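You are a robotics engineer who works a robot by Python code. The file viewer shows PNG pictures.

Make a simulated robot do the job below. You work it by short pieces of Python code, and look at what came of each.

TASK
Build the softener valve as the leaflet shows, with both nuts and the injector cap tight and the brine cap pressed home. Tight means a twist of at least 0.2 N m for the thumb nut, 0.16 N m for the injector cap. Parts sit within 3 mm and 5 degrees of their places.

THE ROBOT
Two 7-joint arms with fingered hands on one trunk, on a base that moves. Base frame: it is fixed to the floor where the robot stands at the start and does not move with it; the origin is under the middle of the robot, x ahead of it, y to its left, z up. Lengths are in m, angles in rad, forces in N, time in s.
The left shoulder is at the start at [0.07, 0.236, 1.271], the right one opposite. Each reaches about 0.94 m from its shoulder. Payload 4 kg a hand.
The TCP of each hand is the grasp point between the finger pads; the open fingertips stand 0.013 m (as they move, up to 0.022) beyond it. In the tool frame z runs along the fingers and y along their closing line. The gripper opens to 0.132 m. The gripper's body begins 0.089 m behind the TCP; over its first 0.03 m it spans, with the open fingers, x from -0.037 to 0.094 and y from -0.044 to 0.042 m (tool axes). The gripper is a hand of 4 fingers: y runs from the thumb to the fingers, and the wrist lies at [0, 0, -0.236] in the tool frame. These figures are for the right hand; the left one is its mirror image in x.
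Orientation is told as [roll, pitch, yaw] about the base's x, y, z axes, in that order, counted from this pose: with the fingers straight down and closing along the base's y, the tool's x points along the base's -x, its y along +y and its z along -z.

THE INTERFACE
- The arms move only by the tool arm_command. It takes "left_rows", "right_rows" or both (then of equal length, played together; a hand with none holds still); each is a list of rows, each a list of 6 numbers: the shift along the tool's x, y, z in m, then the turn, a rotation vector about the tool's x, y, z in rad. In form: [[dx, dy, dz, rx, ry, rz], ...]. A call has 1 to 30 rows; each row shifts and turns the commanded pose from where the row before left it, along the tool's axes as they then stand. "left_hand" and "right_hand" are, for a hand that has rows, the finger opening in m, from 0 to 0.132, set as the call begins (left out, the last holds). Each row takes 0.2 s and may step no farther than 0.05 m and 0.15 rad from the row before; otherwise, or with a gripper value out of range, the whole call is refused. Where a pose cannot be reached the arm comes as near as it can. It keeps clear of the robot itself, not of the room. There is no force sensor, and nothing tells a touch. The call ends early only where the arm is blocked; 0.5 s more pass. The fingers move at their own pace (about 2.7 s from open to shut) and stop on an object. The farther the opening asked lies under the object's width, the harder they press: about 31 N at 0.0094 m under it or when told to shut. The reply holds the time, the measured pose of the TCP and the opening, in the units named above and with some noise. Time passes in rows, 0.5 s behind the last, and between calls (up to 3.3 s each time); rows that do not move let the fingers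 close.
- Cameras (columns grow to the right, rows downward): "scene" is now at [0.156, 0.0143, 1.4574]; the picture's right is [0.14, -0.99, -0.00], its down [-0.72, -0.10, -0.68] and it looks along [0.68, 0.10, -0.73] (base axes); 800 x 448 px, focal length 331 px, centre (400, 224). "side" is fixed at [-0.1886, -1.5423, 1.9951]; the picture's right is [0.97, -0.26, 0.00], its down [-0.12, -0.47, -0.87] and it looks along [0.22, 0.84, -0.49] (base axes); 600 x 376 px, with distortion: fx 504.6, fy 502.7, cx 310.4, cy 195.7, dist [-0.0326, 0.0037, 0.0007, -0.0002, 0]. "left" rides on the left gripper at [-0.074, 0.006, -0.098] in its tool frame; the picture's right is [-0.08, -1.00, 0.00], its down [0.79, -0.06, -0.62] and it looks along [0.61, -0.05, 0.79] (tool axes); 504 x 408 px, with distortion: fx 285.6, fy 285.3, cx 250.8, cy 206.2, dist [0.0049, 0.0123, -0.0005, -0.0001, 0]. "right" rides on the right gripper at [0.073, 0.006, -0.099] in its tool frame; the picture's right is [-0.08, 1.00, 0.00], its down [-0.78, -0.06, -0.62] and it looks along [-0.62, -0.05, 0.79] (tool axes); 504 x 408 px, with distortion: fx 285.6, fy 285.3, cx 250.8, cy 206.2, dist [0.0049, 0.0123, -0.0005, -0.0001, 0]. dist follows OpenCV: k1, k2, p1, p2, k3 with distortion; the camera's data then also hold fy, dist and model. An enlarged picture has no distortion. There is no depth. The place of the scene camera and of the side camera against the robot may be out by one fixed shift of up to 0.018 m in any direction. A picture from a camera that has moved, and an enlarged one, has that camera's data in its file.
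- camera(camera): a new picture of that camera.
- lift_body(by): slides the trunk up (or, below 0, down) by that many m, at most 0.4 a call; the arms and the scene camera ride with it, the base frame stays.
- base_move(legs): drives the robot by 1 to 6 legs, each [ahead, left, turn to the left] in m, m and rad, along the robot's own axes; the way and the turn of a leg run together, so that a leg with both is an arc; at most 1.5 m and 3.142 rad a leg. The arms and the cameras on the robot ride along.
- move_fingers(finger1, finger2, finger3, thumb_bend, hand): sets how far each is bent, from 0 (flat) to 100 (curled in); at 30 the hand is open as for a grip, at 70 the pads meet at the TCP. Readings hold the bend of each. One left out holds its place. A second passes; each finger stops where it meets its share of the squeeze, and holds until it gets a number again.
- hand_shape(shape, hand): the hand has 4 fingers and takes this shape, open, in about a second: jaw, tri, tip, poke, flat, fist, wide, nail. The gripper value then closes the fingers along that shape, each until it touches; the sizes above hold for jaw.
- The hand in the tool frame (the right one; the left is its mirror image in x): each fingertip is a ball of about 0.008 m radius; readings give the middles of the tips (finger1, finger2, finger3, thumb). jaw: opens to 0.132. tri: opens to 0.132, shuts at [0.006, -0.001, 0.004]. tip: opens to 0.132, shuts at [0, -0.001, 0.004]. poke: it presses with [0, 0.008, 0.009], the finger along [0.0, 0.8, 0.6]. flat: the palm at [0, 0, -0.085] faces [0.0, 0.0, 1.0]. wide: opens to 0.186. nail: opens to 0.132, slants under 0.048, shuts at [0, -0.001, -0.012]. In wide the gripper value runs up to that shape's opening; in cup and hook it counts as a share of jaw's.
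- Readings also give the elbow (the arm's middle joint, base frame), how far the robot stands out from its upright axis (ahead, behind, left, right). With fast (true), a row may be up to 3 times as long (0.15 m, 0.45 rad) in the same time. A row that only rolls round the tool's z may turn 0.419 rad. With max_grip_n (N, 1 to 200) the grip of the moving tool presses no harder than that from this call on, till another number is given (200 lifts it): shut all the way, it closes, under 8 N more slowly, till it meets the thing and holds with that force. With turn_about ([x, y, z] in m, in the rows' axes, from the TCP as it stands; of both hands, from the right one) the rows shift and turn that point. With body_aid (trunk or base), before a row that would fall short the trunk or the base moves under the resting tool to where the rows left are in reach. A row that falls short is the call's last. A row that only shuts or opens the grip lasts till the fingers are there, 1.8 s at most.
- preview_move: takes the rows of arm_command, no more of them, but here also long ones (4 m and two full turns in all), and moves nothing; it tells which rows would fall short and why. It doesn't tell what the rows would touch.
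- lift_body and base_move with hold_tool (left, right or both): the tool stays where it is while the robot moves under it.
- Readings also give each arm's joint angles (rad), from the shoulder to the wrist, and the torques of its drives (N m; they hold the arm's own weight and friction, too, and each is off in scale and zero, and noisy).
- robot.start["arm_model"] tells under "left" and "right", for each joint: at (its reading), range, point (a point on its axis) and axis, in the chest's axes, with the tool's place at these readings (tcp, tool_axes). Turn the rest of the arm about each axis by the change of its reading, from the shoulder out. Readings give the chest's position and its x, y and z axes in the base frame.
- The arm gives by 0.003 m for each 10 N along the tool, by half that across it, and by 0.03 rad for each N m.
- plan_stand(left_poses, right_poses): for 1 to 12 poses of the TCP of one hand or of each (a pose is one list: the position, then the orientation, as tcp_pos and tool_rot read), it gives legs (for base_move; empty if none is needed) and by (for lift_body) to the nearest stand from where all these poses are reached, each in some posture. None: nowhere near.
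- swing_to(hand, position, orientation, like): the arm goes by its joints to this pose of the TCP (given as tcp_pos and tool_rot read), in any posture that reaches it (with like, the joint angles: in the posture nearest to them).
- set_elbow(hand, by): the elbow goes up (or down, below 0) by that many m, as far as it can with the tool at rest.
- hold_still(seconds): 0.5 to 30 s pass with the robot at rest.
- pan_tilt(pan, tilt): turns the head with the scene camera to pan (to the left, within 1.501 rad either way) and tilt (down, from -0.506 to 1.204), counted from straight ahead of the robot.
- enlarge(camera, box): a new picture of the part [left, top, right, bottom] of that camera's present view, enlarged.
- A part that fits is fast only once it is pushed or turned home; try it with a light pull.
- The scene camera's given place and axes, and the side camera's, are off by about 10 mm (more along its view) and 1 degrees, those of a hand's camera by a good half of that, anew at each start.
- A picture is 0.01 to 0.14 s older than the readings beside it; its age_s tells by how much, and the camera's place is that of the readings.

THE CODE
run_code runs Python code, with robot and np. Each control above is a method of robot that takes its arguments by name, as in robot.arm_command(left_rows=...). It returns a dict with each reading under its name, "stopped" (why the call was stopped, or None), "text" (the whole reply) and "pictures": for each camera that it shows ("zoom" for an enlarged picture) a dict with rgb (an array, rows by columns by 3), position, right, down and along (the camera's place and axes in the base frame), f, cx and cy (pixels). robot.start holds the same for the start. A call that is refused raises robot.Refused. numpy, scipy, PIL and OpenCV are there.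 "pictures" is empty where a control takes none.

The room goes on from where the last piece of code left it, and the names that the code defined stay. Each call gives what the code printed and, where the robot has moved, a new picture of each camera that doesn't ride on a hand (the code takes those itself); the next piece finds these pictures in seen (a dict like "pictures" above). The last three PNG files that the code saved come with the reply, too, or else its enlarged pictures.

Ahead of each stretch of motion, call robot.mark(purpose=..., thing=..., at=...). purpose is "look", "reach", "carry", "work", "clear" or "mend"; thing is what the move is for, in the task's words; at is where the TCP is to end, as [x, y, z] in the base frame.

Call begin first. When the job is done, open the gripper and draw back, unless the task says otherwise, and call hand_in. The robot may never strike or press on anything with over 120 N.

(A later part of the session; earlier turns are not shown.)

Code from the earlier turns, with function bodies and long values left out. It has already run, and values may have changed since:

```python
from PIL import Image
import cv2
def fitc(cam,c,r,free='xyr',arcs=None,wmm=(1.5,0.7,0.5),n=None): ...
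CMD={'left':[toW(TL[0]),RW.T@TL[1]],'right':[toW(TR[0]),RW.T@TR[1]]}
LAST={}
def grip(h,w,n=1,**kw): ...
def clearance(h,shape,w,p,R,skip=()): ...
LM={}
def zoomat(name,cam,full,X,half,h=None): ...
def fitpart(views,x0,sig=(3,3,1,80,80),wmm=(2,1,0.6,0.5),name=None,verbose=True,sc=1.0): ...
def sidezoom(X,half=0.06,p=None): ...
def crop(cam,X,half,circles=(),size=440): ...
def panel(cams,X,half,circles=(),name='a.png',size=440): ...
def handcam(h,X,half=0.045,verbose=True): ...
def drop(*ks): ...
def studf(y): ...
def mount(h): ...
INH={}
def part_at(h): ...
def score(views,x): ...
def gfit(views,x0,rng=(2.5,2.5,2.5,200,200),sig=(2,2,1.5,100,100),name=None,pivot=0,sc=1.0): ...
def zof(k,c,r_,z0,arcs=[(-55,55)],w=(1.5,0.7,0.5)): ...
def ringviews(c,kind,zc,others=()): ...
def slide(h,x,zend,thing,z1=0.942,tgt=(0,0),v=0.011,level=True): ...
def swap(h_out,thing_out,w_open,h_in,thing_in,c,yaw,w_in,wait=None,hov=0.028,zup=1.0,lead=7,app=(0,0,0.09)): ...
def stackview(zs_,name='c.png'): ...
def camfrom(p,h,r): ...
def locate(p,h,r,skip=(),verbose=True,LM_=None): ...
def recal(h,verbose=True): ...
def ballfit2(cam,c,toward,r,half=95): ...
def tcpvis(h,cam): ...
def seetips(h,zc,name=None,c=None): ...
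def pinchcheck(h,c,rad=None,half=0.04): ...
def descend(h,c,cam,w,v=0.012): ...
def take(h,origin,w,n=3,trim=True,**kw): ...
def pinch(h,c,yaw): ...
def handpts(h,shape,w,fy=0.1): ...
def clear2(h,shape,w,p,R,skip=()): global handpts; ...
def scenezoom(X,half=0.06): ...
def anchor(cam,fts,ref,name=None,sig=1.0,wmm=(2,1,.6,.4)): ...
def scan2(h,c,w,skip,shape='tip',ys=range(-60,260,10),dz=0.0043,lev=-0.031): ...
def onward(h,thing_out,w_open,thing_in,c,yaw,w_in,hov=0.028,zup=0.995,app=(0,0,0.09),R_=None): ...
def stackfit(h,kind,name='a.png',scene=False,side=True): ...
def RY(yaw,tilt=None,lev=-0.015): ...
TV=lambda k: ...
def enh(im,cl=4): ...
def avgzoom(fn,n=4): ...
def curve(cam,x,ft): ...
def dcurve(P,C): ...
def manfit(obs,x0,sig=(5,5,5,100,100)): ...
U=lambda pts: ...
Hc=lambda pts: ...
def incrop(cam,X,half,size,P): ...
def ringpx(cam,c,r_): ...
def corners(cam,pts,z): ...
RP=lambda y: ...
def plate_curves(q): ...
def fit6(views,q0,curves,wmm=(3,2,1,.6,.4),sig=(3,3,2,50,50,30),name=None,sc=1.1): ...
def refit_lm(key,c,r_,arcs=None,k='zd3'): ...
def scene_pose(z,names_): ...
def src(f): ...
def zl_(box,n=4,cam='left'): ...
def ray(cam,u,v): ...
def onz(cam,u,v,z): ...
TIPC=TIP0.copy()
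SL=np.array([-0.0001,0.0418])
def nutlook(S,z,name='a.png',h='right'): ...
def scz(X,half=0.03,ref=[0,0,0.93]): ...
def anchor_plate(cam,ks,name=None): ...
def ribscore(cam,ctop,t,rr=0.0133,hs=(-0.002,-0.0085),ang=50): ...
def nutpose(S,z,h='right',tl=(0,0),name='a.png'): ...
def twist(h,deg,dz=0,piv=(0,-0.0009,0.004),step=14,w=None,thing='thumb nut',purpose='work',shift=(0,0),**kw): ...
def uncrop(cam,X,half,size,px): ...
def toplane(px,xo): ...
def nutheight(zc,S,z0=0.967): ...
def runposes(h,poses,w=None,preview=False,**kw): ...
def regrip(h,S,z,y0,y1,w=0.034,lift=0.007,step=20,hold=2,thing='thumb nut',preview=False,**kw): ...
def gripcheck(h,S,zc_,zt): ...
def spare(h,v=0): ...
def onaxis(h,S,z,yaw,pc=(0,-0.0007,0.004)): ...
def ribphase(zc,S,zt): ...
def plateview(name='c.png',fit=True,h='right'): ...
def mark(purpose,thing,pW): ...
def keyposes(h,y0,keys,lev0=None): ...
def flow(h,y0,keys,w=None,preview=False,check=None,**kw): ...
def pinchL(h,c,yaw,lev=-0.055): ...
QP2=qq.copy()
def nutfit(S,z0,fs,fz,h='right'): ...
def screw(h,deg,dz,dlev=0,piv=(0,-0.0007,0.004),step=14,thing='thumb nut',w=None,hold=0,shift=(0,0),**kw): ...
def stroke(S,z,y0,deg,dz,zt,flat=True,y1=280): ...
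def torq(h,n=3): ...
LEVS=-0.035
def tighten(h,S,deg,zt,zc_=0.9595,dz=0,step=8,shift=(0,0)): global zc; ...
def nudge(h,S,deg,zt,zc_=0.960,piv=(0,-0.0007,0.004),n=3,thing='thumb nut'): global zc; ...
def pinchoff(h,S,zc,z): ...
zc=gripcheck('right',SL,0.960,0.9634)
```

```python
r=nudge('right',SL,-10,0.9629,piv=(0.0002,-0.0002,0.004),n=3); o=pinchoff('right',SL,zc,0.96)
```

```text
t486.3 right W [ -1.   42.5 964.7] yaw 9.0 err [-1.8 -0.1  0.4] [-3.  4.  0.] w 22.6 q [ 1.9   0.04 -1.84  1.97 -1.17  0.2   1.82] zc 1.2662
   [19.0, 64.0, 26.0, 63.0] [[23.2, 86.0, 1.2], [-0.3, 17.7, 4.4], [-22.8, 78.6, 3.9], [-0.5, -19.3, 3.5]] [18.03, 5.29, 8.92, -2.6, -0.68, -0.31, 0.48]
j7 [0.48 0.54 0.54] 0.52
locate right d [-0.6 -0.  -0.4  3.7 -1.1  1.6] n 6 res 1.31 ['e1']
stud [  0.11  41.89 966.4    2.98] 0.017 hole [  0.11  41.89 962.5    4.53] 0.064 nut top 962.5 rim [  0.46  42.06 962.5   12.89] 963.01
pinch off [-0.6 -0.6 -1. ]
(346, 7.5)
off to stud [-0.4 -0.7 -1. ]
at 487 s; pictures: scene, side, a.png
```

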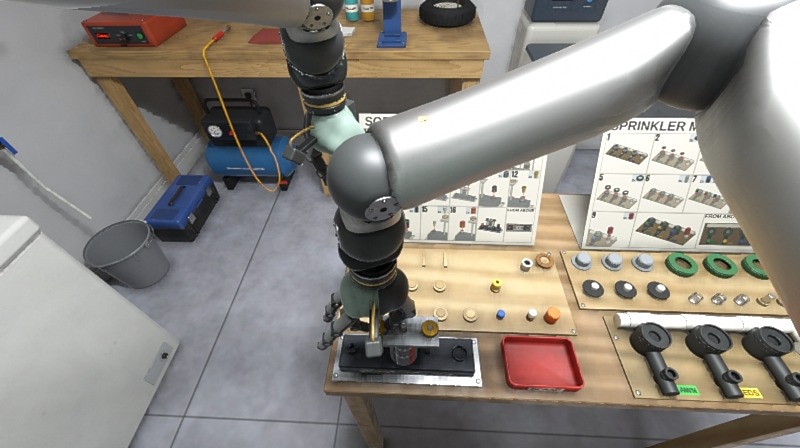

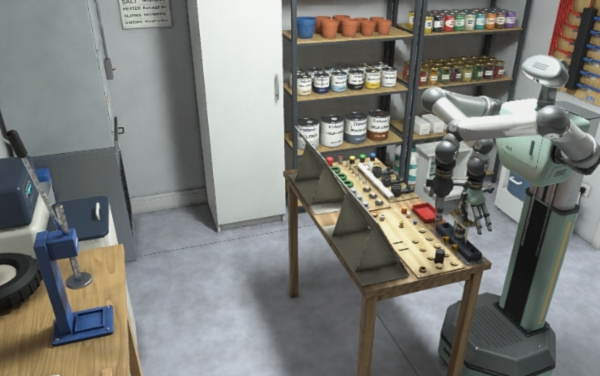

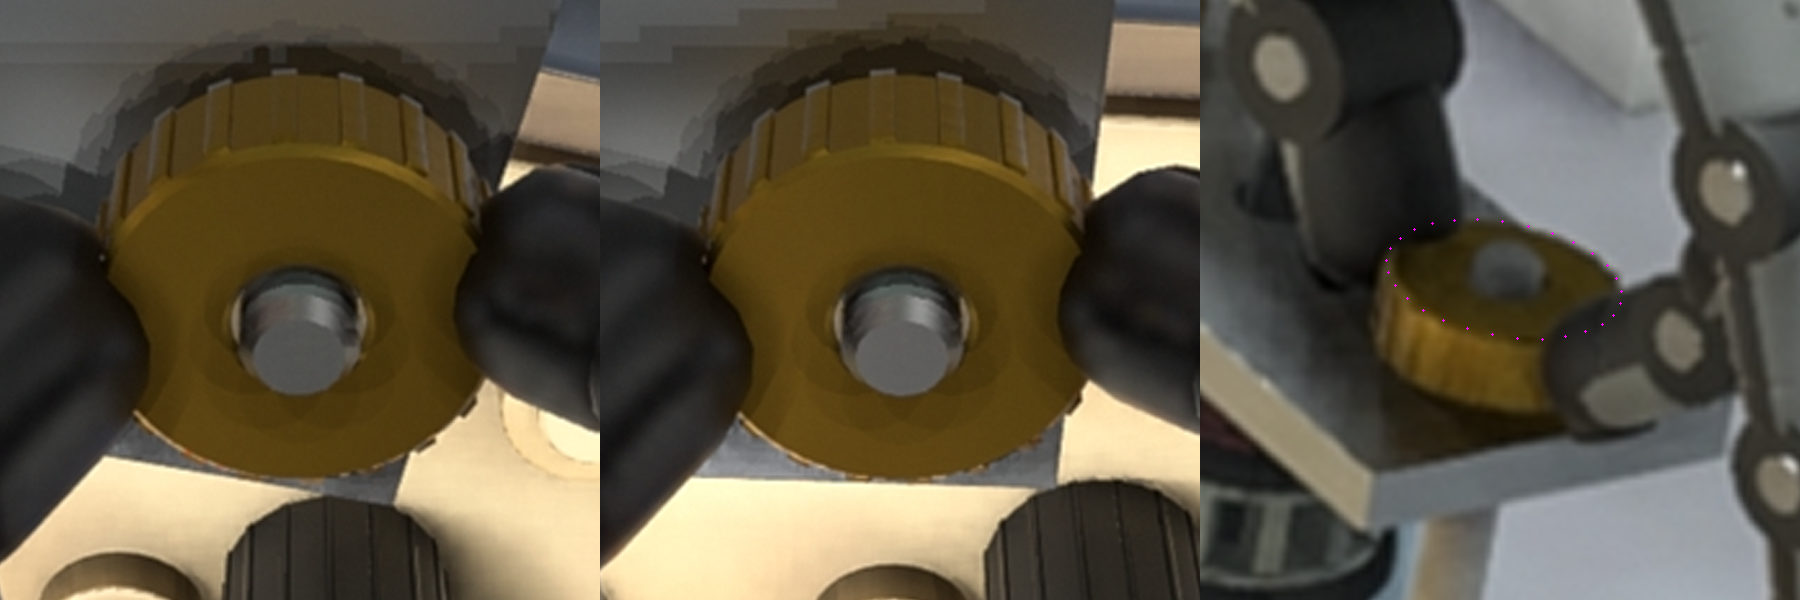

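```python
SCR=np.array([0.2103,-0.2666,0.8546]); IR=np.array([0.0004,-0.0997])
def clr(h,shape,w,c,y,skip,lev=-0.05,fys=(0.1,0.08)):
    global handpts
    hp_=handpts; out=[]; R=RY(y,lev=lev); p=np.array(c)-R@TIPC
    for fy in fys:
        handpts=lambda a,b,c_:hp_(a,b,c_,fy)
        try: out.append(clearance(h,shape,w,p,R,skip))
        finally: handpts=hp_
    return [(round(float(a)*1000),b) for a,b in out]
for y in range(30,170,10): print(y,clr('right','tip',0.034,np.r_[SCR[:2],0.8495],y,('screen',)),end=' | ')
print()
for y in range(60,130,5): print(y,clr('right','tip',0.032,np.r_[IR,0.8775],y,('iring',)),end=' | ')
A=[zl_([195,150,195+110,150+89],4),zl_([130,165,130+100,165+81],4)]
zsx=np.mean([robot.enlarge(camera='scene',box=[440,150,440+125,150+96])['pictures']['zoom']['rgb'] for i in range(3)],0).astype(np.uint8)
Image.fromarray(np.concatenate([cv2.resize(cv2.resize(a,(504,408))[::-1,::-1],None,fx=1.9,fy=1.9,interpolation=cv2.INTER_CUBIC) for a in A],1)).save('b.png')
Image.fromarray(cv2.resize(zsx,None,fx=2,fy=2,interpolation=cv2.INTER_CUBIC)).save('c.png')
```

```text
30 [(-2, 'brown'), (-2, 'brown')] | 40 [(0, 'brown'), (0, 'brown')] | 50 [(3, 'brown'), (-8, 'yellow')] | 60 [(6, 'brown'), (-2, 'yellow')] | 70 [(10, 'wvalve'), (10, 'brown')] | 80 [(11, 'ocap'), (15, 'brown')] | 90 [(6, 'ocap'), (19, 'brown')] | 100 [(11, 'wvalve'), (21, 'wvalve')] | 110 [(8, 'ocap'), (22, 'ocap')] | 120 [(8, 'ocap'), (20, 'ocap')] | 130 [(18, 'ocap'), (20, 'brown')] | 140 [(16, 'brown'), (16, 'brown')] | 150 [(12, 'brown'), (12, 'brown')] | 160 [(8, 'brown'), (8, 'brown')] | 
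60 [(-8, 'plate'), (-7, 'plate')] | 65 [(-5, 'plate'), (-5, 'plate')] | 70 [(-1, 'plate'), (-2, 'plate')] | 75 [(3, 'plate'), (2, 'plate')] | 80 [(7, 'plate'), (6, 'plate')] | 85 [(10, 'plate'), (10, 'plate')] | 90 [(10, 'body'), (10, 'body')] | 95 [(10, 'body'), (10, 'body')] | 100 [(10, 'body'), (10, 'body')] | 105 [(10, 'body'), (10, 'body')] | 110 [(10, 'body'), (10, 'body')] | 115 [(8, 'nutR'), (8, 'nutR')] | 120 [(6, 'nutR'), (6, 'nutR')] | 125 [(5, 'nutR'), (5, 'nutR')] |
at 487 s; pictures: b.png, c.png
```

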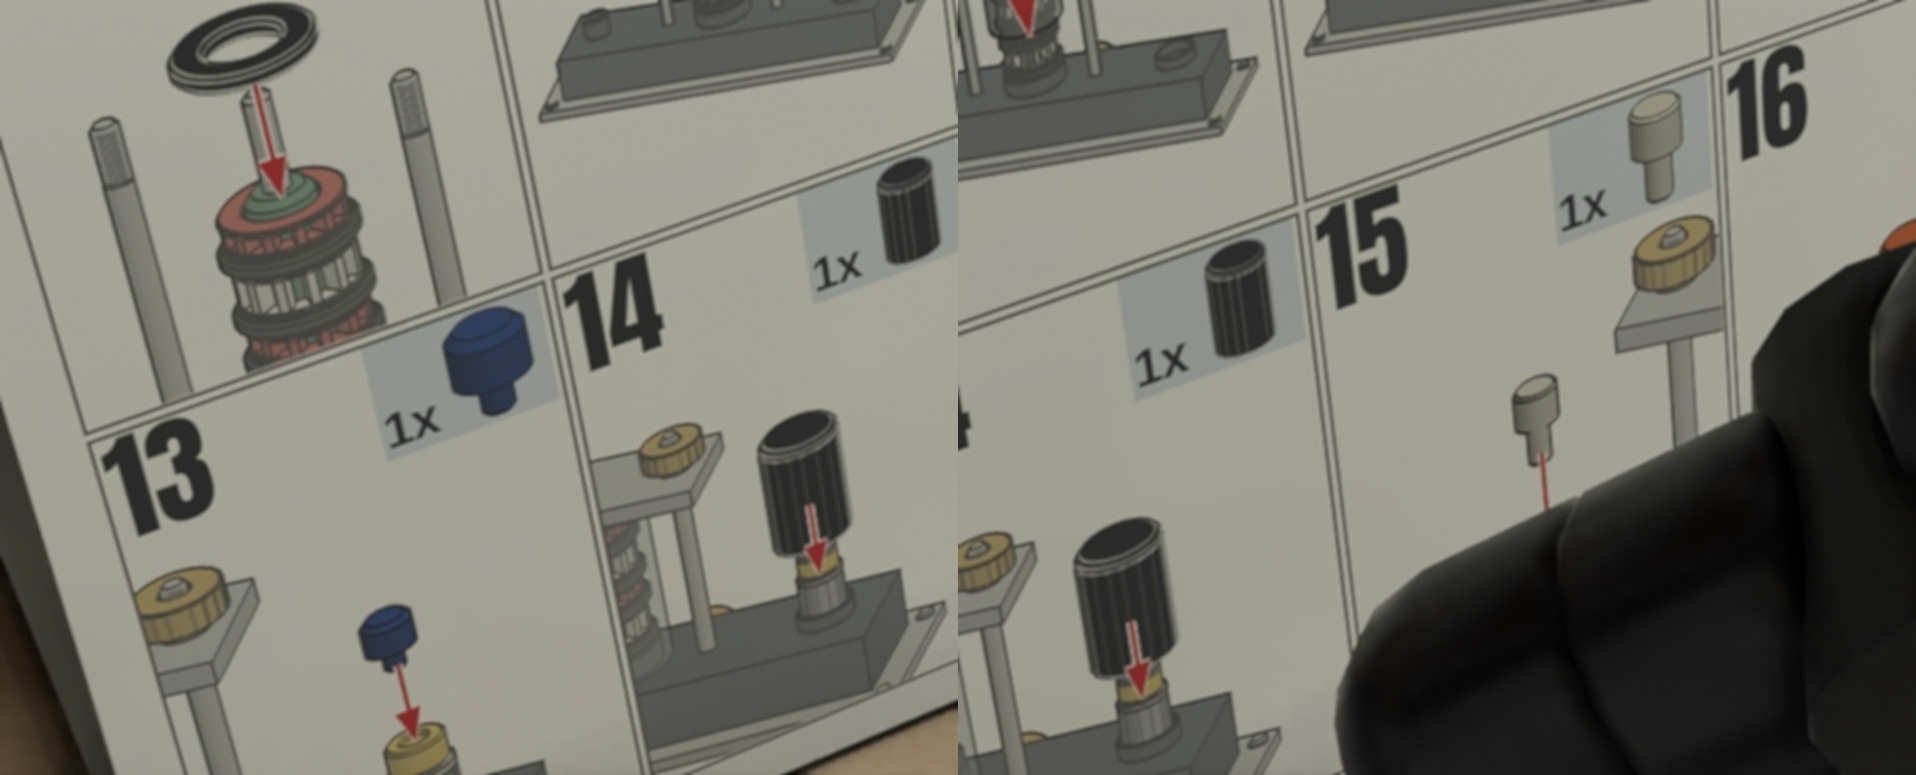

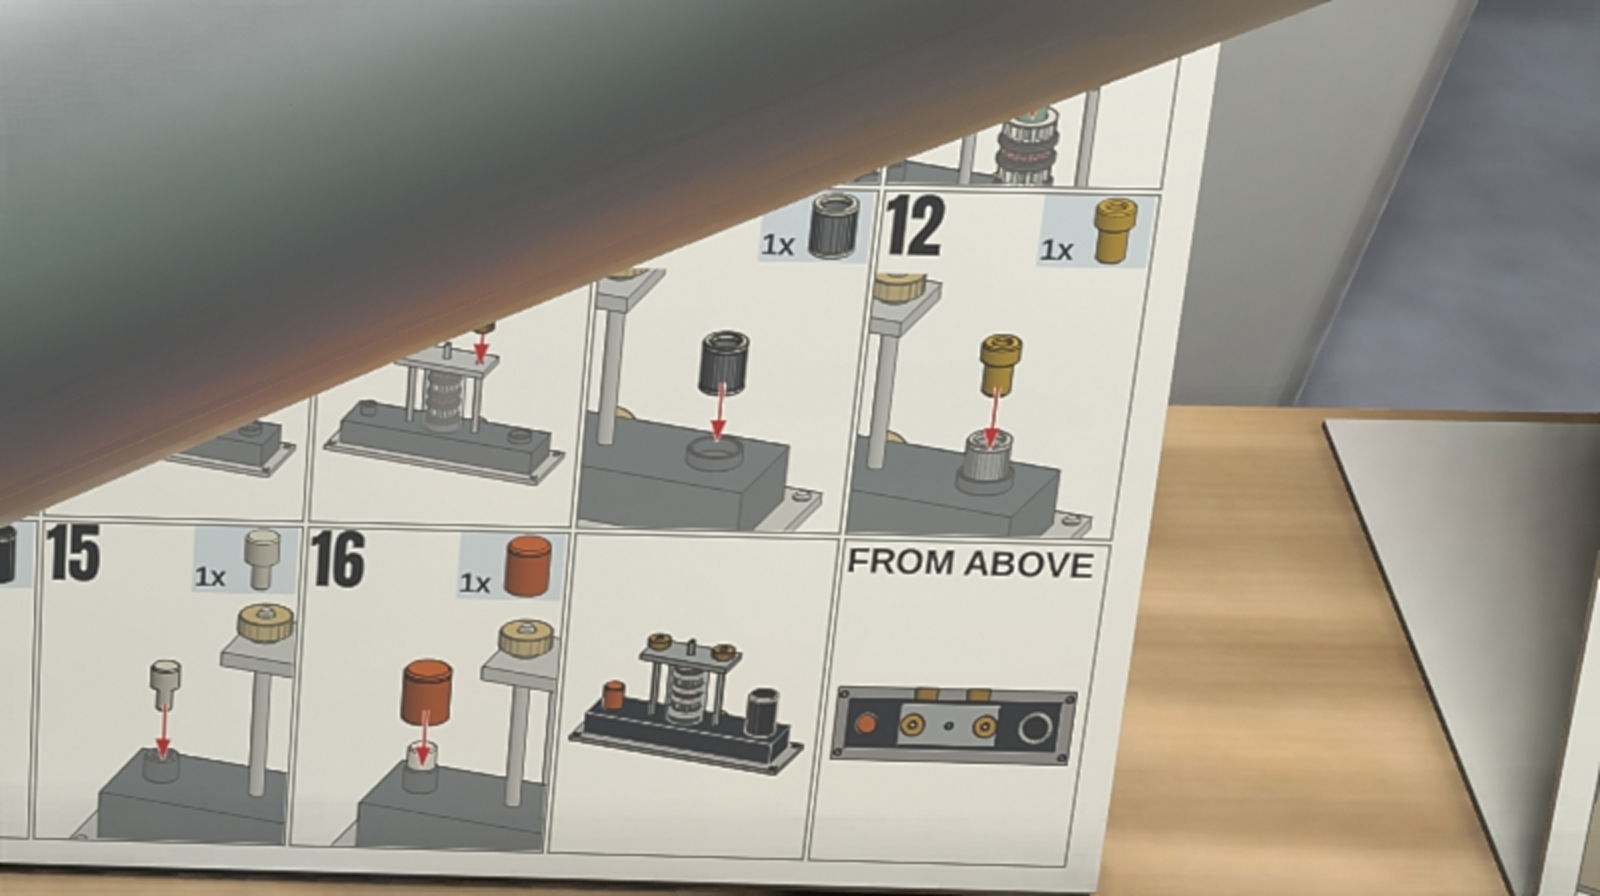

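```python
p,R=CMD['right']; LEV=-0.05
mark('clear','thumb nut',p+[0,0,0.03]); r=grip('right',0.030,n=2,max_grip_n=9)
cS=np.r_[SCR[:2],0.849]; hv=pinchL('right',cS+[0,0,0.026],100,LEV); mark('reach','screen',hv)
r=flow('right',10,[(4,p+[0,-0.002,0.032],16,LEVS),(10,[0.04,-0.10,1.0],58,LEV),(17,[0.18,-0.245,0.96],96,LEV),(22,hv,100,LEV)],0.034,check=('tip',0.034,('screen',),3))
zc=handcam('right',cS,0.045)
v,e,E=fitc(zc,SCR,0.0072); print((v*1000).round(2),e,len(E)); v,e,E=fitc(zc,SCR,0.011); print((v*1000).round(2),e,len(E))
panel([zc,sidezoom(cS,0.05)],cS,0.04,[(SCR,0.011),(SCR,0.0072)],'a.png',600)
zs,zz=plateview()
qq=fit6([(zs,['L','far']),(zz,['R','L','far','near'])],QP2,plate_curves,sig=(1,1,2,50,50,30))
```

```text
t489.0 right W [ -0.3  41.  964.4] yaw 8.7 err [-1.1 -1.6  0.1] [-4.  2. -6.] w 29.1 q [ 1.9   0.04 -1.84  1.97 -1.18  0.2   1.83] zc 1.2686
  tips [[23.2, 86.0, 1.2], [-0.4, 20.2, 4.9], [-22.8, 78.6, 3.9], [-0.5, -23.2, 3.0]] [18.0, 62.0, 26.0, 61.0]
max step [0.035 0.149]
min clearance (18, 'stem', 3)
t494.3 right W [ 205.8 -269.4  881. ] yaw 99.6 err [-2.3 -2.9  1.7] [ 1. -2. -7.] w 36.2 q [ 1.8   0.6  -2.19  1.53 -1.12  0.24 -0.78] zc 1.2685
   [2.0, 60.0, 1.0, 59.0] [[22.7, 101.2, -10.0], [0.1, 24.8, 4.9], [-22.7, 101.1, -11.1], [0.1, -27.5, 3.0]] [19.64, -0.62, 7.48, -1.45, -0.2, 0.1, 0.23]
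locate right d [ 0.5  0.5 -0.3  2.5 -3.9  0.7] n 5 res 0.92 []
[ 210.64 -267.47  854.6     7.06] 0.09080111275001862 72
[ 210.67 -267.33  854.6    11.29] 0.11565999142013293 71
scene d [ 0.33 -0.61  0.42  0.33  0.12 -0.01] 8 0.91
fit6 [  0.34  -0.42 942.73   2.12  -0.84   7.45] [('L', 0.06, 0.08, 24), ('far', 0.01, 0.04, 24), ('R', -0.03, 0.06, 23), ('L', -0.01, 0.07, 19), ('far', -0.02, 0.05, 24), ('near', -0.01, 0.03, 24)]
at 494 s; pictures: scene, side, a.png, c.png
```

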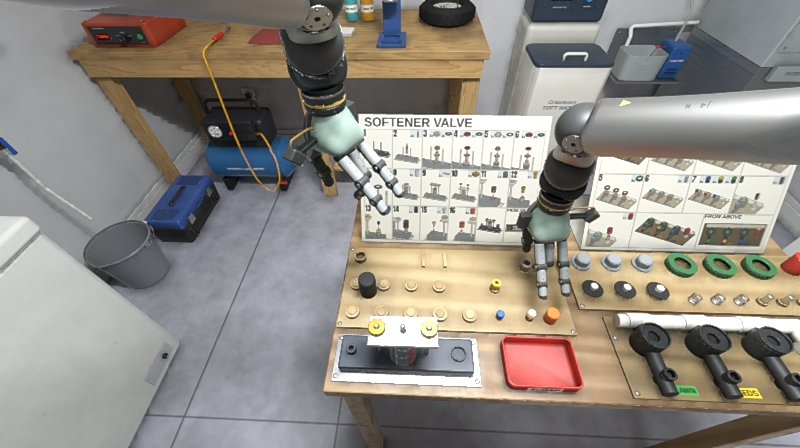

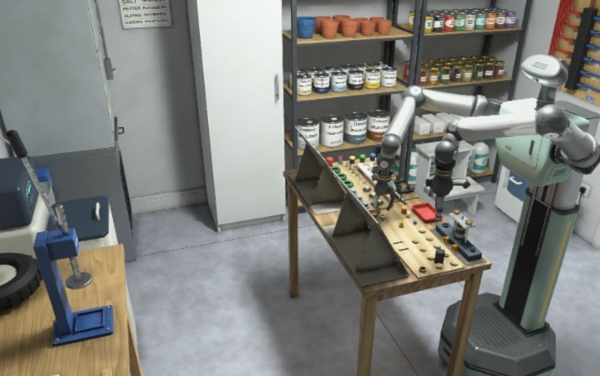

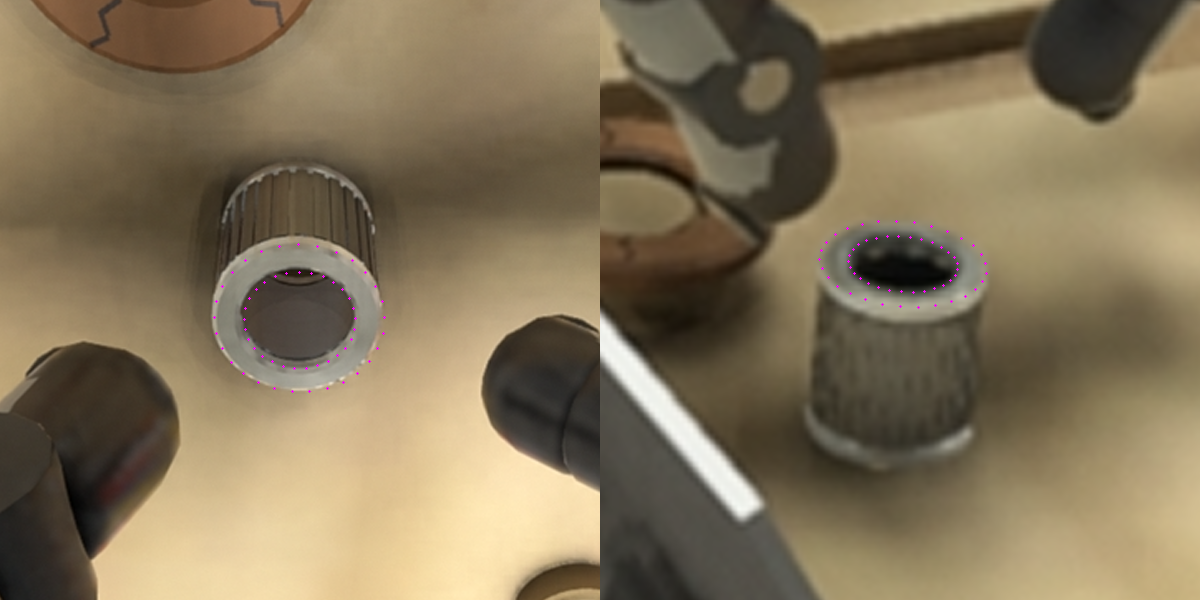

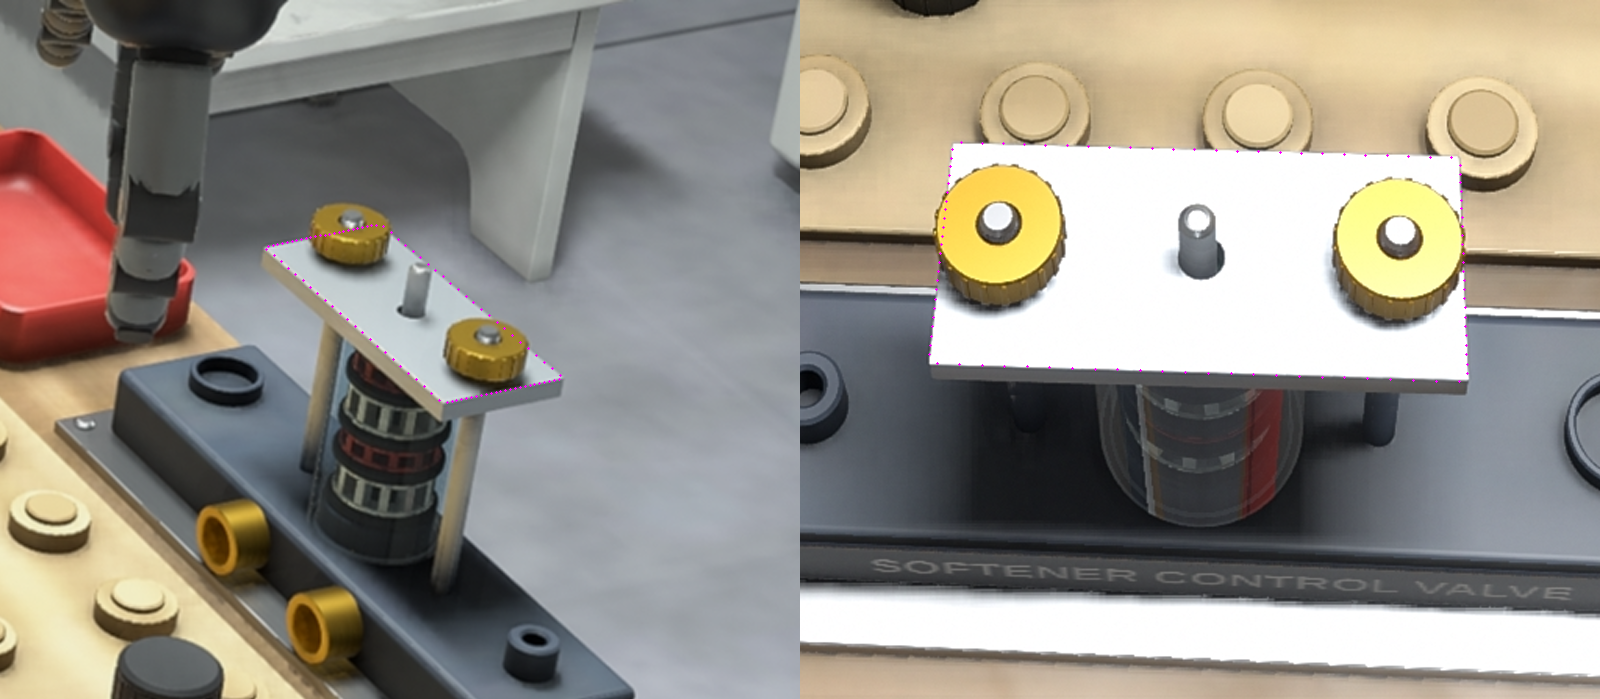

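```python
zs=avgzoom(lambda:sidezoom(cS,0.04),3)
fS=[('c',0.024,0.0072,None),('c',0.024,0.0111,[(100,260)]),('c',0.0,0.0111,[(-70,70)])]
xs=fitpart([(zc,fS),(zs,[('c',0.024,0.0111,[(110,250)]),('c',0.0,0.0111,[(-70,70)])])],[0.2104,-0.2667,0.8294,0,0],sig=(2,2,.5,1e-3,1e-3),name='b.png',sc=1.3)
zi=scz(np.r_[IR,0.86],0.03,ref=[0,-0.05,0.87]); zsi=avgzoom(lambda:sidezoom(np.r_[IR,0.86],0.04),3)
for zt in (0.8625,0.8635):
    print(zt,[((v*1000).round(2).tolist(),round(e,2)) for v,e,E in (fitc(c,np.r_[IR,zt],rr,wmm=(.7,.5,.3)) for c in (zi,zsi) for rr in (0.012,0.0135))])
panel([zi,zsi],np.r_[IR,0.861],0.022,[],'c.png',700)
SCR=np.r_[xs[:2],0.8534]; cS=np.r_[SCR[:2],0.8480]; LM['screen_i']=(SCR,0.0071)
r=descend('right',cS,zc,0.032)
zc=pinchcheck('right',cS)
panel([zc,sidezoom(cS,0.05)],cS,0.03,[(SCR,0.011),(SCR,0.0072)],'a.png',600)
```

```text
fit [ 210.6  -266.74  829.81    0.     -0.  ] sd [0.06 0.07 0.09 0.   0.  ] res [(-0.04, 0.19, 60), (0.22, 0.29, 27), (-0.08, 0.08, 23), (-0.91, 0.91, 22), (-0.09, 0.16, 23)]
scene d [ 0.37 -0.67  0.39  0.28  0.1  -0.11] 8 1.03
0.8625 [([0.88, -100.16, 862.5, 12.11], 0.03), ([-0.02, -99.87, 862.5, 12.97], 0.13), ([-0.15, -99.69, 862.5, 12.5], 0.11), ([-0.16, -99.68, 862.5, 12.5], 0.1)]
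0.8635 [([0.5, -100.02, 863.5, 12.09], 0.03), ([0.88, -100.1, 863.5, 13.46], 0.06), ([0.8, -98.3, 863.5, 12.48], 0.12), ([0.83, -98.35, 863.5, 12.5], 0.1)]
tips read [ 207.7 -268.9  877. ] seen [ 207.8 -268.9  877.4] aim [ 210.6 -266.7  848. ]
t495.6 right W [ 209.4 -267.4  851.2] yaw 99.6 err [-1.5 -3.   1.1] [ 1. -2. -7.] w 32.5 q [ 1.74  0.57 -2.2   1.48 -1.08  0.22 -0.78] zc 1.2685
locate right d [ 1.1  1.  -0.2  2.4 -0.3  0.3] n 4 res 0.49 []
pinch off (tool axes) seen [-0.3  0.3  0.1] read [ 0.2 -0.7  0.8]
at 496 s; pictures: scene, side, b.png, c.png, a.png
```

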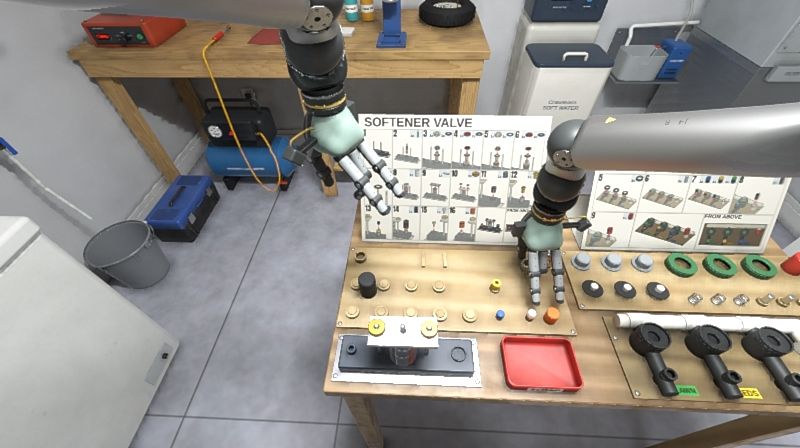

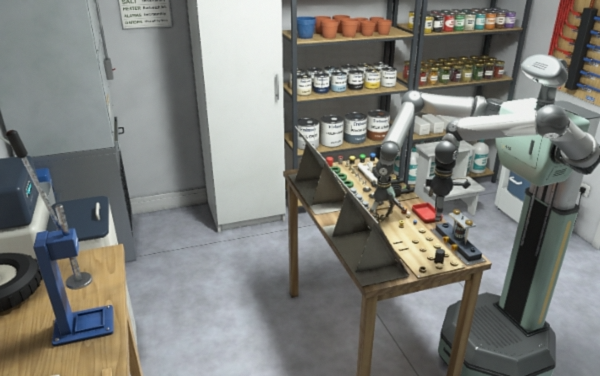

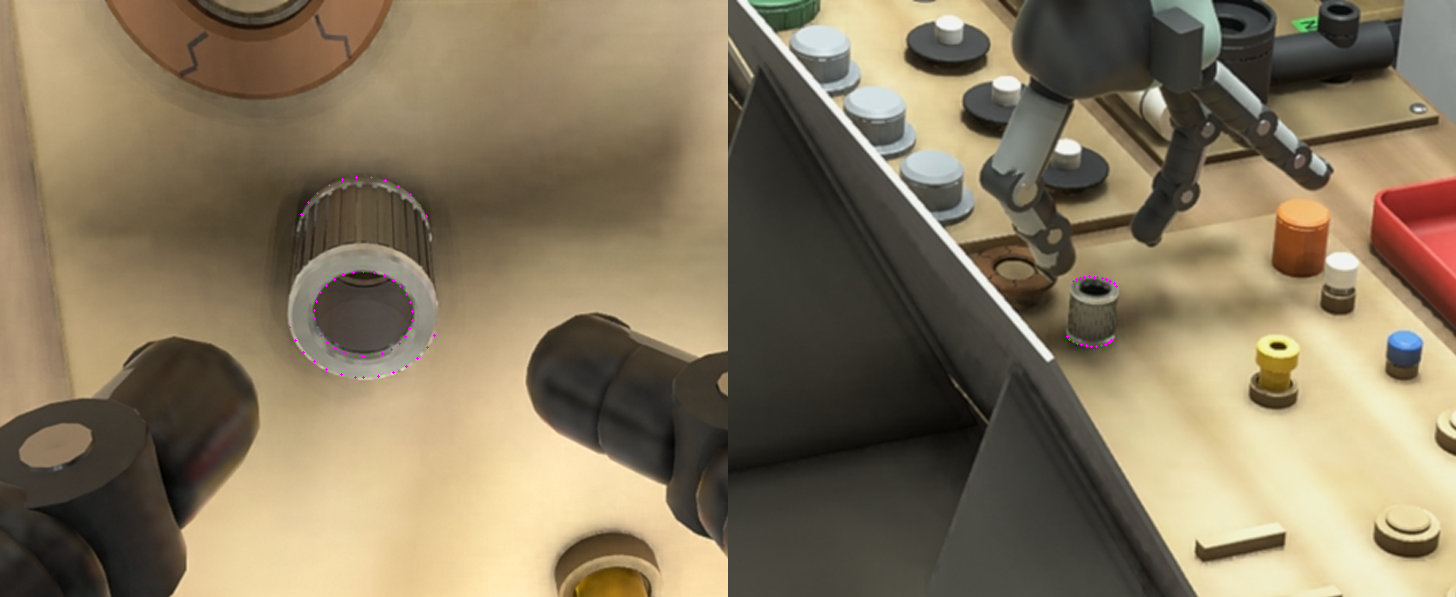

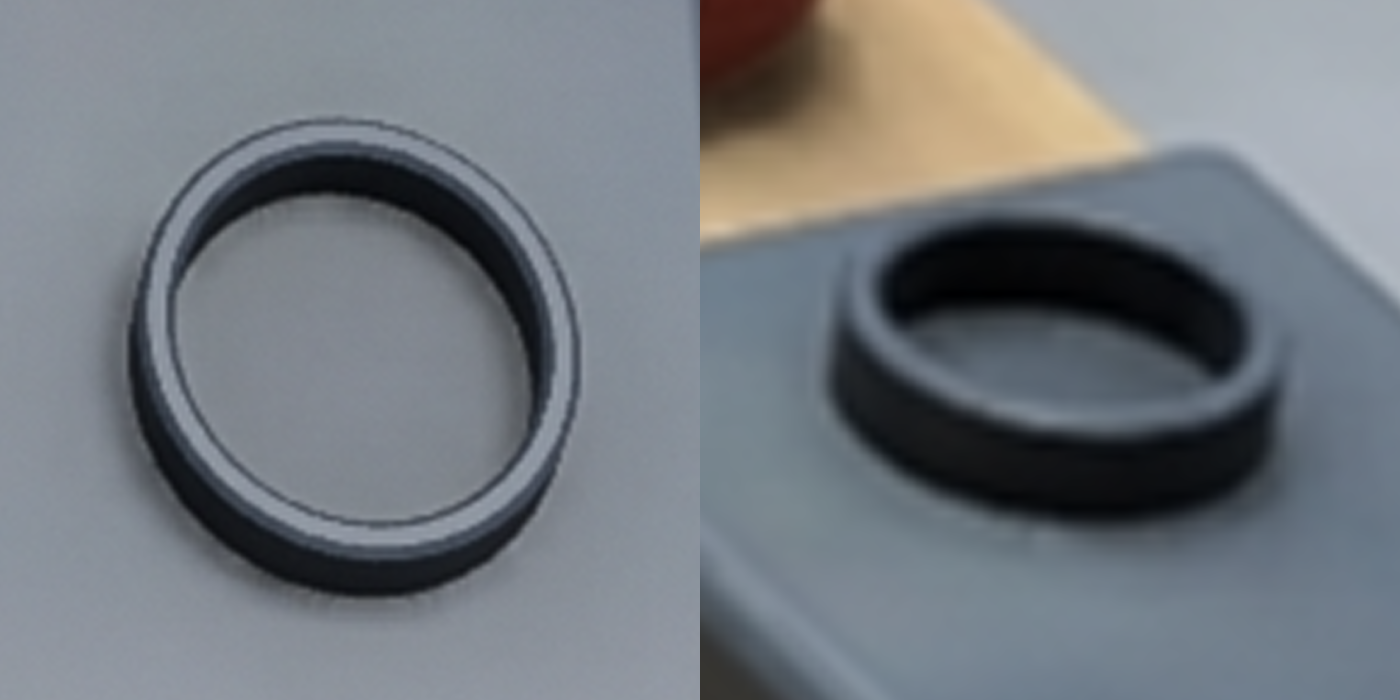

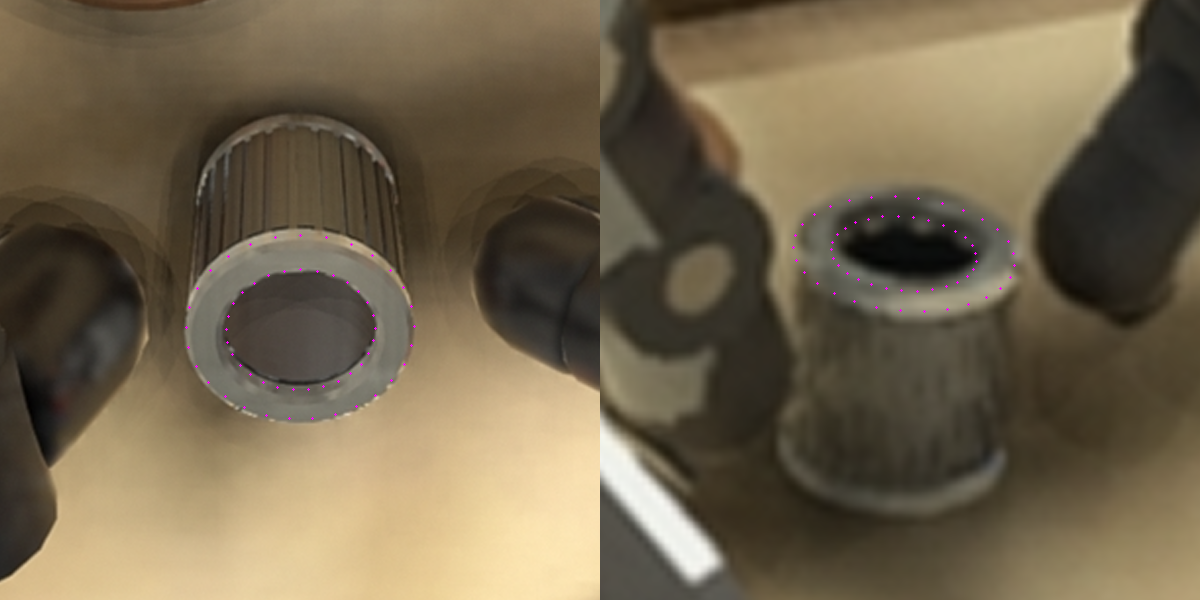

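```python
r=take('right',np.r_[SCR[:2],0.8294],0.0155,n=6,max_grip_n=9)
Z1=handcam('right',cS,0.035); drop('screen')
print(r['right_bend'])
assert r['right_grip_width']>0.017
def carry(h,y0,y1,tgt,thing,lift=0.045,zover=None,rows=None,corr=(0,0,0),lev=None,mid=None,zend=None,**kw):
    lev=LEV if lev is None else lev
    p,R=CMD[h]; Rt=RY(y1,lev=lev); pe=np.array(tgt)-Rt@INH[h]+corr; zo=(zover if zover else max(p[2]+lift,pe[2]+0.018))
    D=np.linalg.norm((pe-p)[:2]); n=rows or int(max(np.ceil(D/0.028),np.ceil(abs(y1-y0)/7.0))); dy=y1-y0
    a=np.r_[p[:2]+0.02*(pe-p)[:2],p[2]+min(lift,0.035)]; b=np.r_[p[:2]+0.5*(pe-p)[:2] if mid is None else mid,zo]; c=np.r_[p[:2]+0.985*(pe-p)[:2],pe[2]+0.012]
    keys=[(4,a,y0+dy*0.03,lev),(4+n/2,b,y0+dy*0.52,lev),(5+n,c,y0+dy*0.99,lev),(8+n,pe,y1,lev)]
    mark('carry',thing,pe if zend is None else pe-[0,0,tgt[2]-zend]); return flow(h,y0,keys,**kw)
IR=np.array([0.0005,-0.1000])
r=carry('right',100,98,np.r_[IR,0.872],'screen',corr=(0,-0.0008,0),zend=0.8573,check=('tip',0.02,('iring',),3))
X=np.r_[IR,0.875]
zc=handcam('right',X,0.035); zs=avgzoom(lambda:sidezoom(X,0.05),3); zz2=scz(X,ref=[0,-0.03,0.87])
panel([zc,zs,zz2],X,0.035,[([*IR,0.863],0.012),([*IR,0.872],0.011),([*IR,0.8964],0.011)],'a.png',600)
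```

```text
t498.1 right W [ 209.3 -267.3  851.3] yaw 99.6 err [-1.6 -3.   1.2] [ 1. -2. -7.] w 17.6 q [ 1.74  0.58 -2.2   1.48 -1.08  0.22 -0.78] zc 1.2685
  tips [[-0.6, 16.4, 5.0], [-0.2, -17.8, 3.0]]
locate right d [ 1.1  0.8 -0.1  1.4  0.3  0.4] n 3 res 0.48 []
[22.0, 65.0, 16.0, 65.0]
max step [0.033 0.004]
min clearance (19, 'nutR', 17)
t502.1 right W [ -2.  -98.6 892.7] yaw 97.5 err [-2.8 -0.2  0. ] [-1.  2. -8.] w 17.5 q [ 1.76  0.38 -1.99  2.17 -1.18 -0.    0.09] zc 1.2664
   [25.0, 65.0, 25.0, 65.0] [[22.1, 78.0, 2.3], [-0.6, 16.4, 5.0], [-22.2, 79.0, 3.5], [-0.2, -17.8, 3.0]] [16.28, 0.82, 7.64, 0.81, -0.04, 0.08, 0.23]
locate right d [ 0.   2.4 -1.5 18.  -1.1 -9. ] n 4 res 1.54 ['b3']
scene d [-0.04 -0.42  0.37  0.18 -0.04  0.01] 5 0.8
at 502 s; pictures: scene, side, a.png
```

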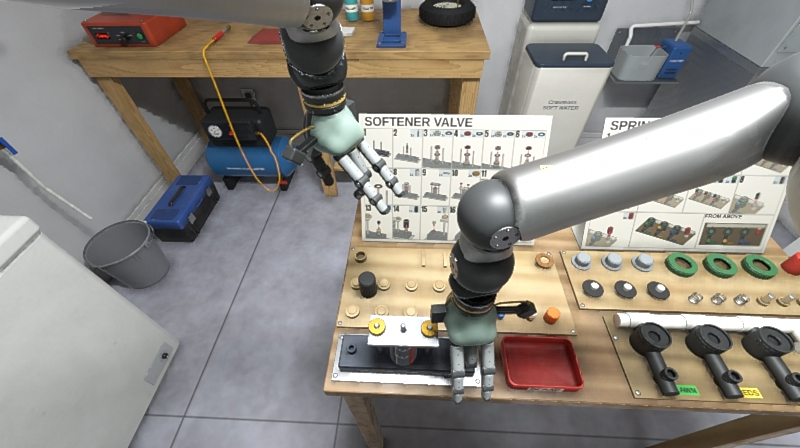

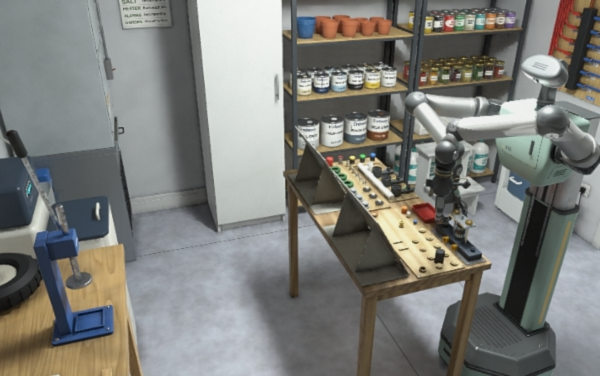

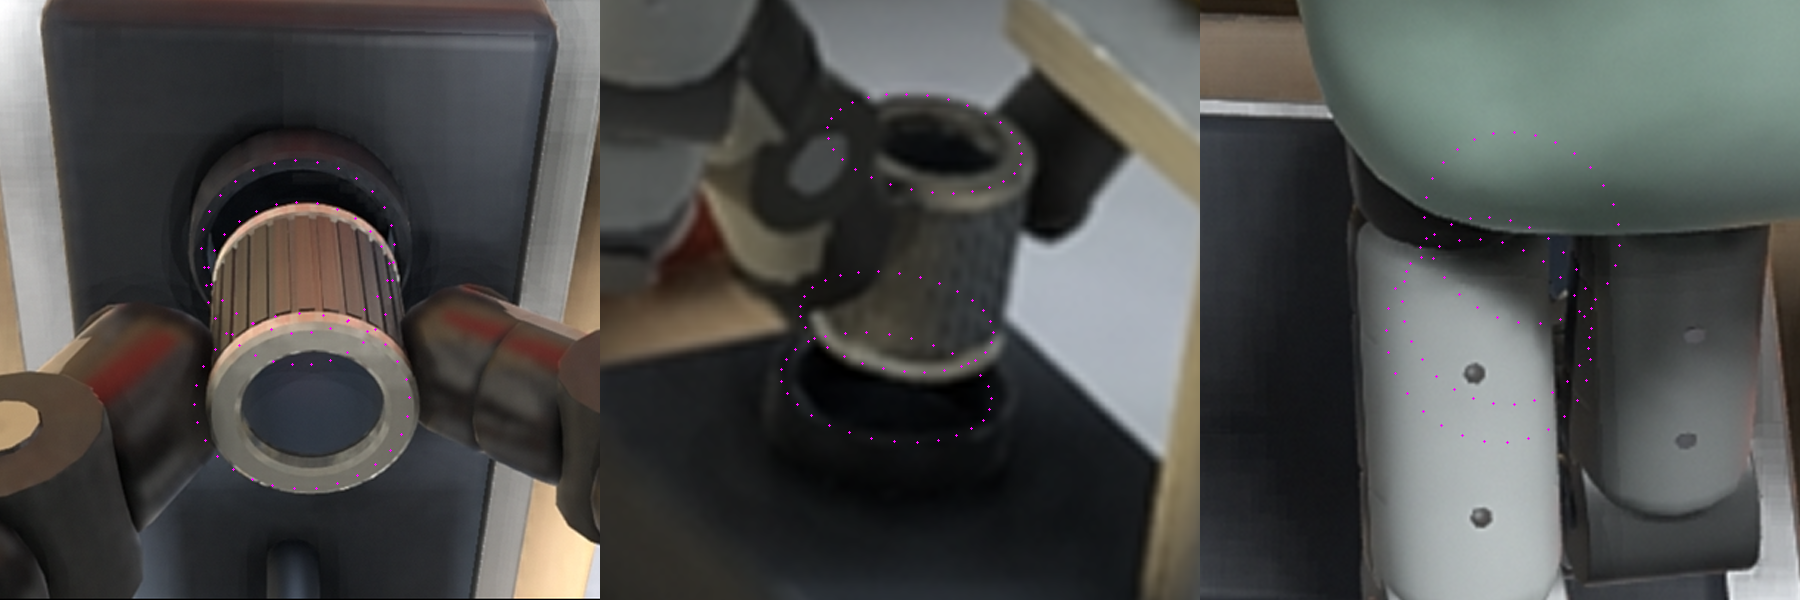

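```python
def rawcam(h,X,half=0.035):
    p=robot.camera(camera=h)['pictures'][h]; c=camfrom(p,h,LAST); return zoomat(h,c,p,X,half)
zc=avgzoom(lambda:rawcam('right',X,0.033),3); zs=avgzoom(lambda:sidezoom(X,0.05),5)
Image.fromarray(np.concatenate([crop(dict(zc,rgb=enh(zc['rgb'])),X,0.03,[([*IR,0.8573],0.014),([*IR,0.8624],0.0115)],800),crop(dict(zs,rgb=enh(zs['rgb'])),X,0.03,[([*IR,0.8573],0.014),([*IR,0.8624],0.0115)],800)],1)).save('a.png')
```

```text
at 502 s; pictures: a.png
```

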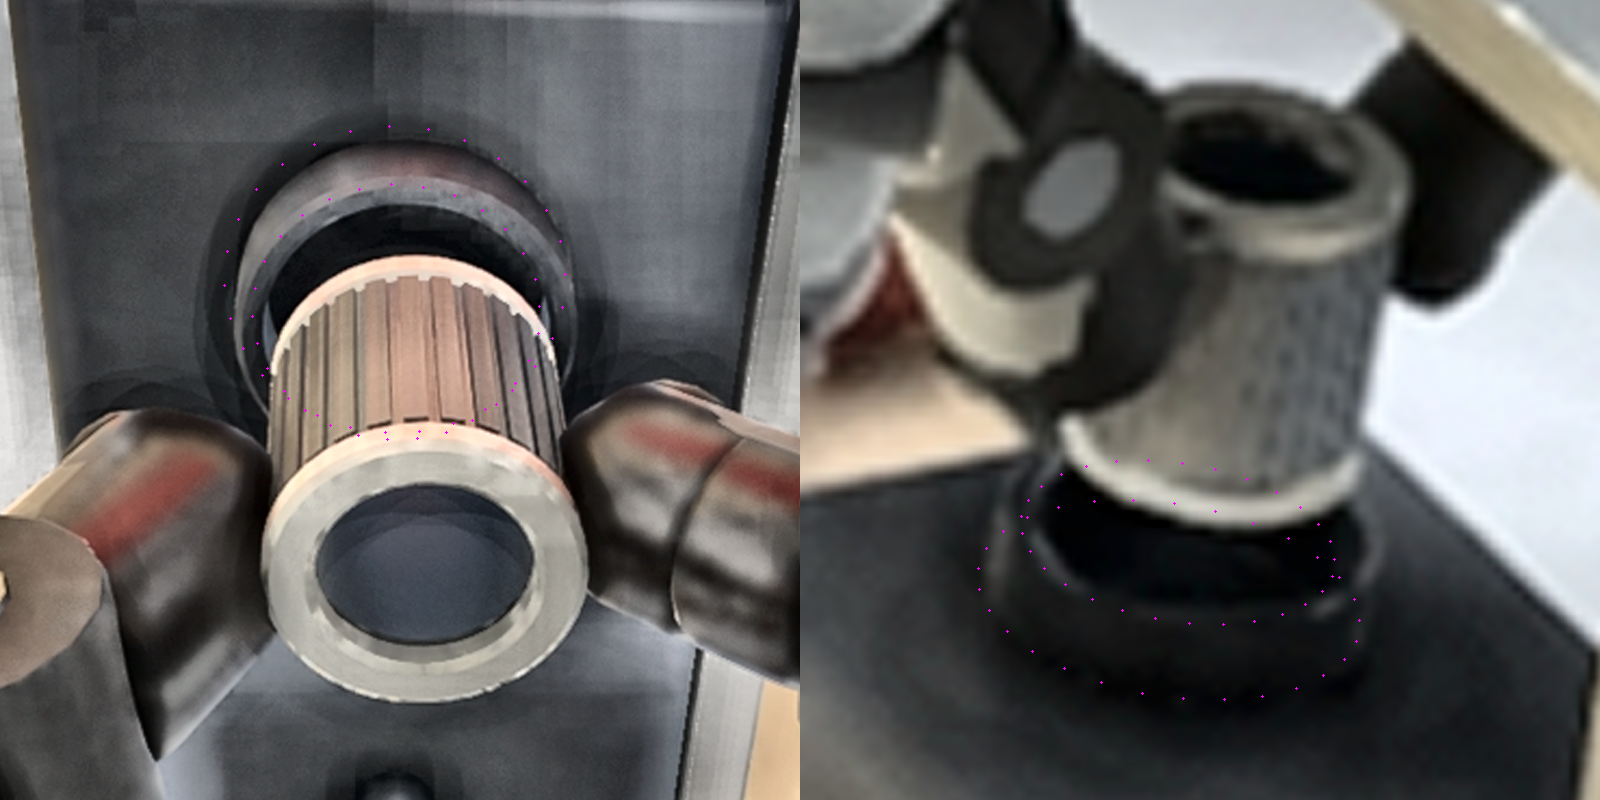

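```python
RING_H=[('o',np.r_[IR,0],('c',0.8624,0.0115,[(-75,75)])),('o',np.r_[IR,0],('c',0.8573,0.014,[(-65,65)]))]
RING_S=[('o',np.r_[IR,0],('c',0.8624,0.0115,[(-110,-20),(30,100)])),('o',np.r_[IR,0],('s',0.858,0.862,0.014))]
def ganchor(cam,fts,ref,name=None,rng=2.5):
    x=gfit([(cam,fts)],[0,0,0,0,0],rng=(rng,rng,0.01,0.001,0.001),sig=(2,2,1e-3,1e-3,1e-3),name=name,sc=1.3)[:3]
    q=dict(cam); q['position']=cam['position']-x; return q
zcA=ganchor(zc,RING_H,np.r_[IR,0.86],'b.png')
v,e,E=fitc(zs,np.r_[IR,0.8624],0.0115,free='xyr',arcs=[(-110,-20),(30,100)],wmm=(1.5,.7,.5)); print(v*1000,e)
zsA=ganchor(zs,RING_S[:1],np.r_[IR,0.86],'c.png')
SH=0.0245
fH=[('c',SH-0.0006,0.007,None),('c',SH-0.0003,0.0111,[(110,250)]),('c',0.0003,0.0111,[(-75,75)])]
fSd=[('c',0.0003,0.0111,[(-75,75)]),('c',SH-0.0003,0.0111,[(90,200)])]
xs=gfit([(zcA,fH),(zsA,fSd)],[*IR,0.8705,0,0],rng=(2.5,2.5,2,60,60),name='a.png',pivot=0.012,sc=1.4)
xs2=gfit([(zcA,fH),(zs,fSd)],[*IR,0.8705,0,0],rng=(2.5,2.5,2,60,60),pivot=0.012)
Image.fromarray(np.concatenate([np.array(Image.open(n))[:590] for n in ('b.png','c.png')],1)).save('d.png')
```

```text
global [-0.7  1.6 -0.   0.  -0. ] 2.72
fit [-0.79  1.6  -0.01  0.   -0.  ] sd [0.02 0.02 0.   0.   0.  ] res [(0.05, 0.11, 25), (0.73, 0.73, 18)]
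[  -1.864  -100.7609  862.4      11.5048] 0.14843613076658668
global [-2.5 -1.   0.   0.   0. ] 2.86
fit [-2.32 -0.6   0.01  0.    0.  ] sd [0.17 0.24 0.   0.   0.  ] res [(-0.02, 0.27, 27)]
global [  0.3 -98.7 870.2 -21.9 -50.8] 4.09
fit [  0.41 -98.8  870.04 -19.67 -37.03] sd [0.16 0.15 0.1  7.89 6.74] res [(0.03, 0.17, 54), (0.06, 0.06, 23), (0.03, 0.12, 22), (0.1, 0.31, 25), (0.62, 0.65, 19)]
global [ -0.  -99.9 870.7  -4.2 -16.6] 4.06
fit [   0.07 -100.7   871.46   -5.49   -2.29] sd [0.11 0.11 0.13 6.08 5.53] res [(0.01, 0.16, 60), (0.14, 0.14, 23), (0.02, 0.04, 25), (0.79, 0.84, 25), (0.39, 0.42, 19)]
at 502 s; pictures: c.png, a.png, d.png
```

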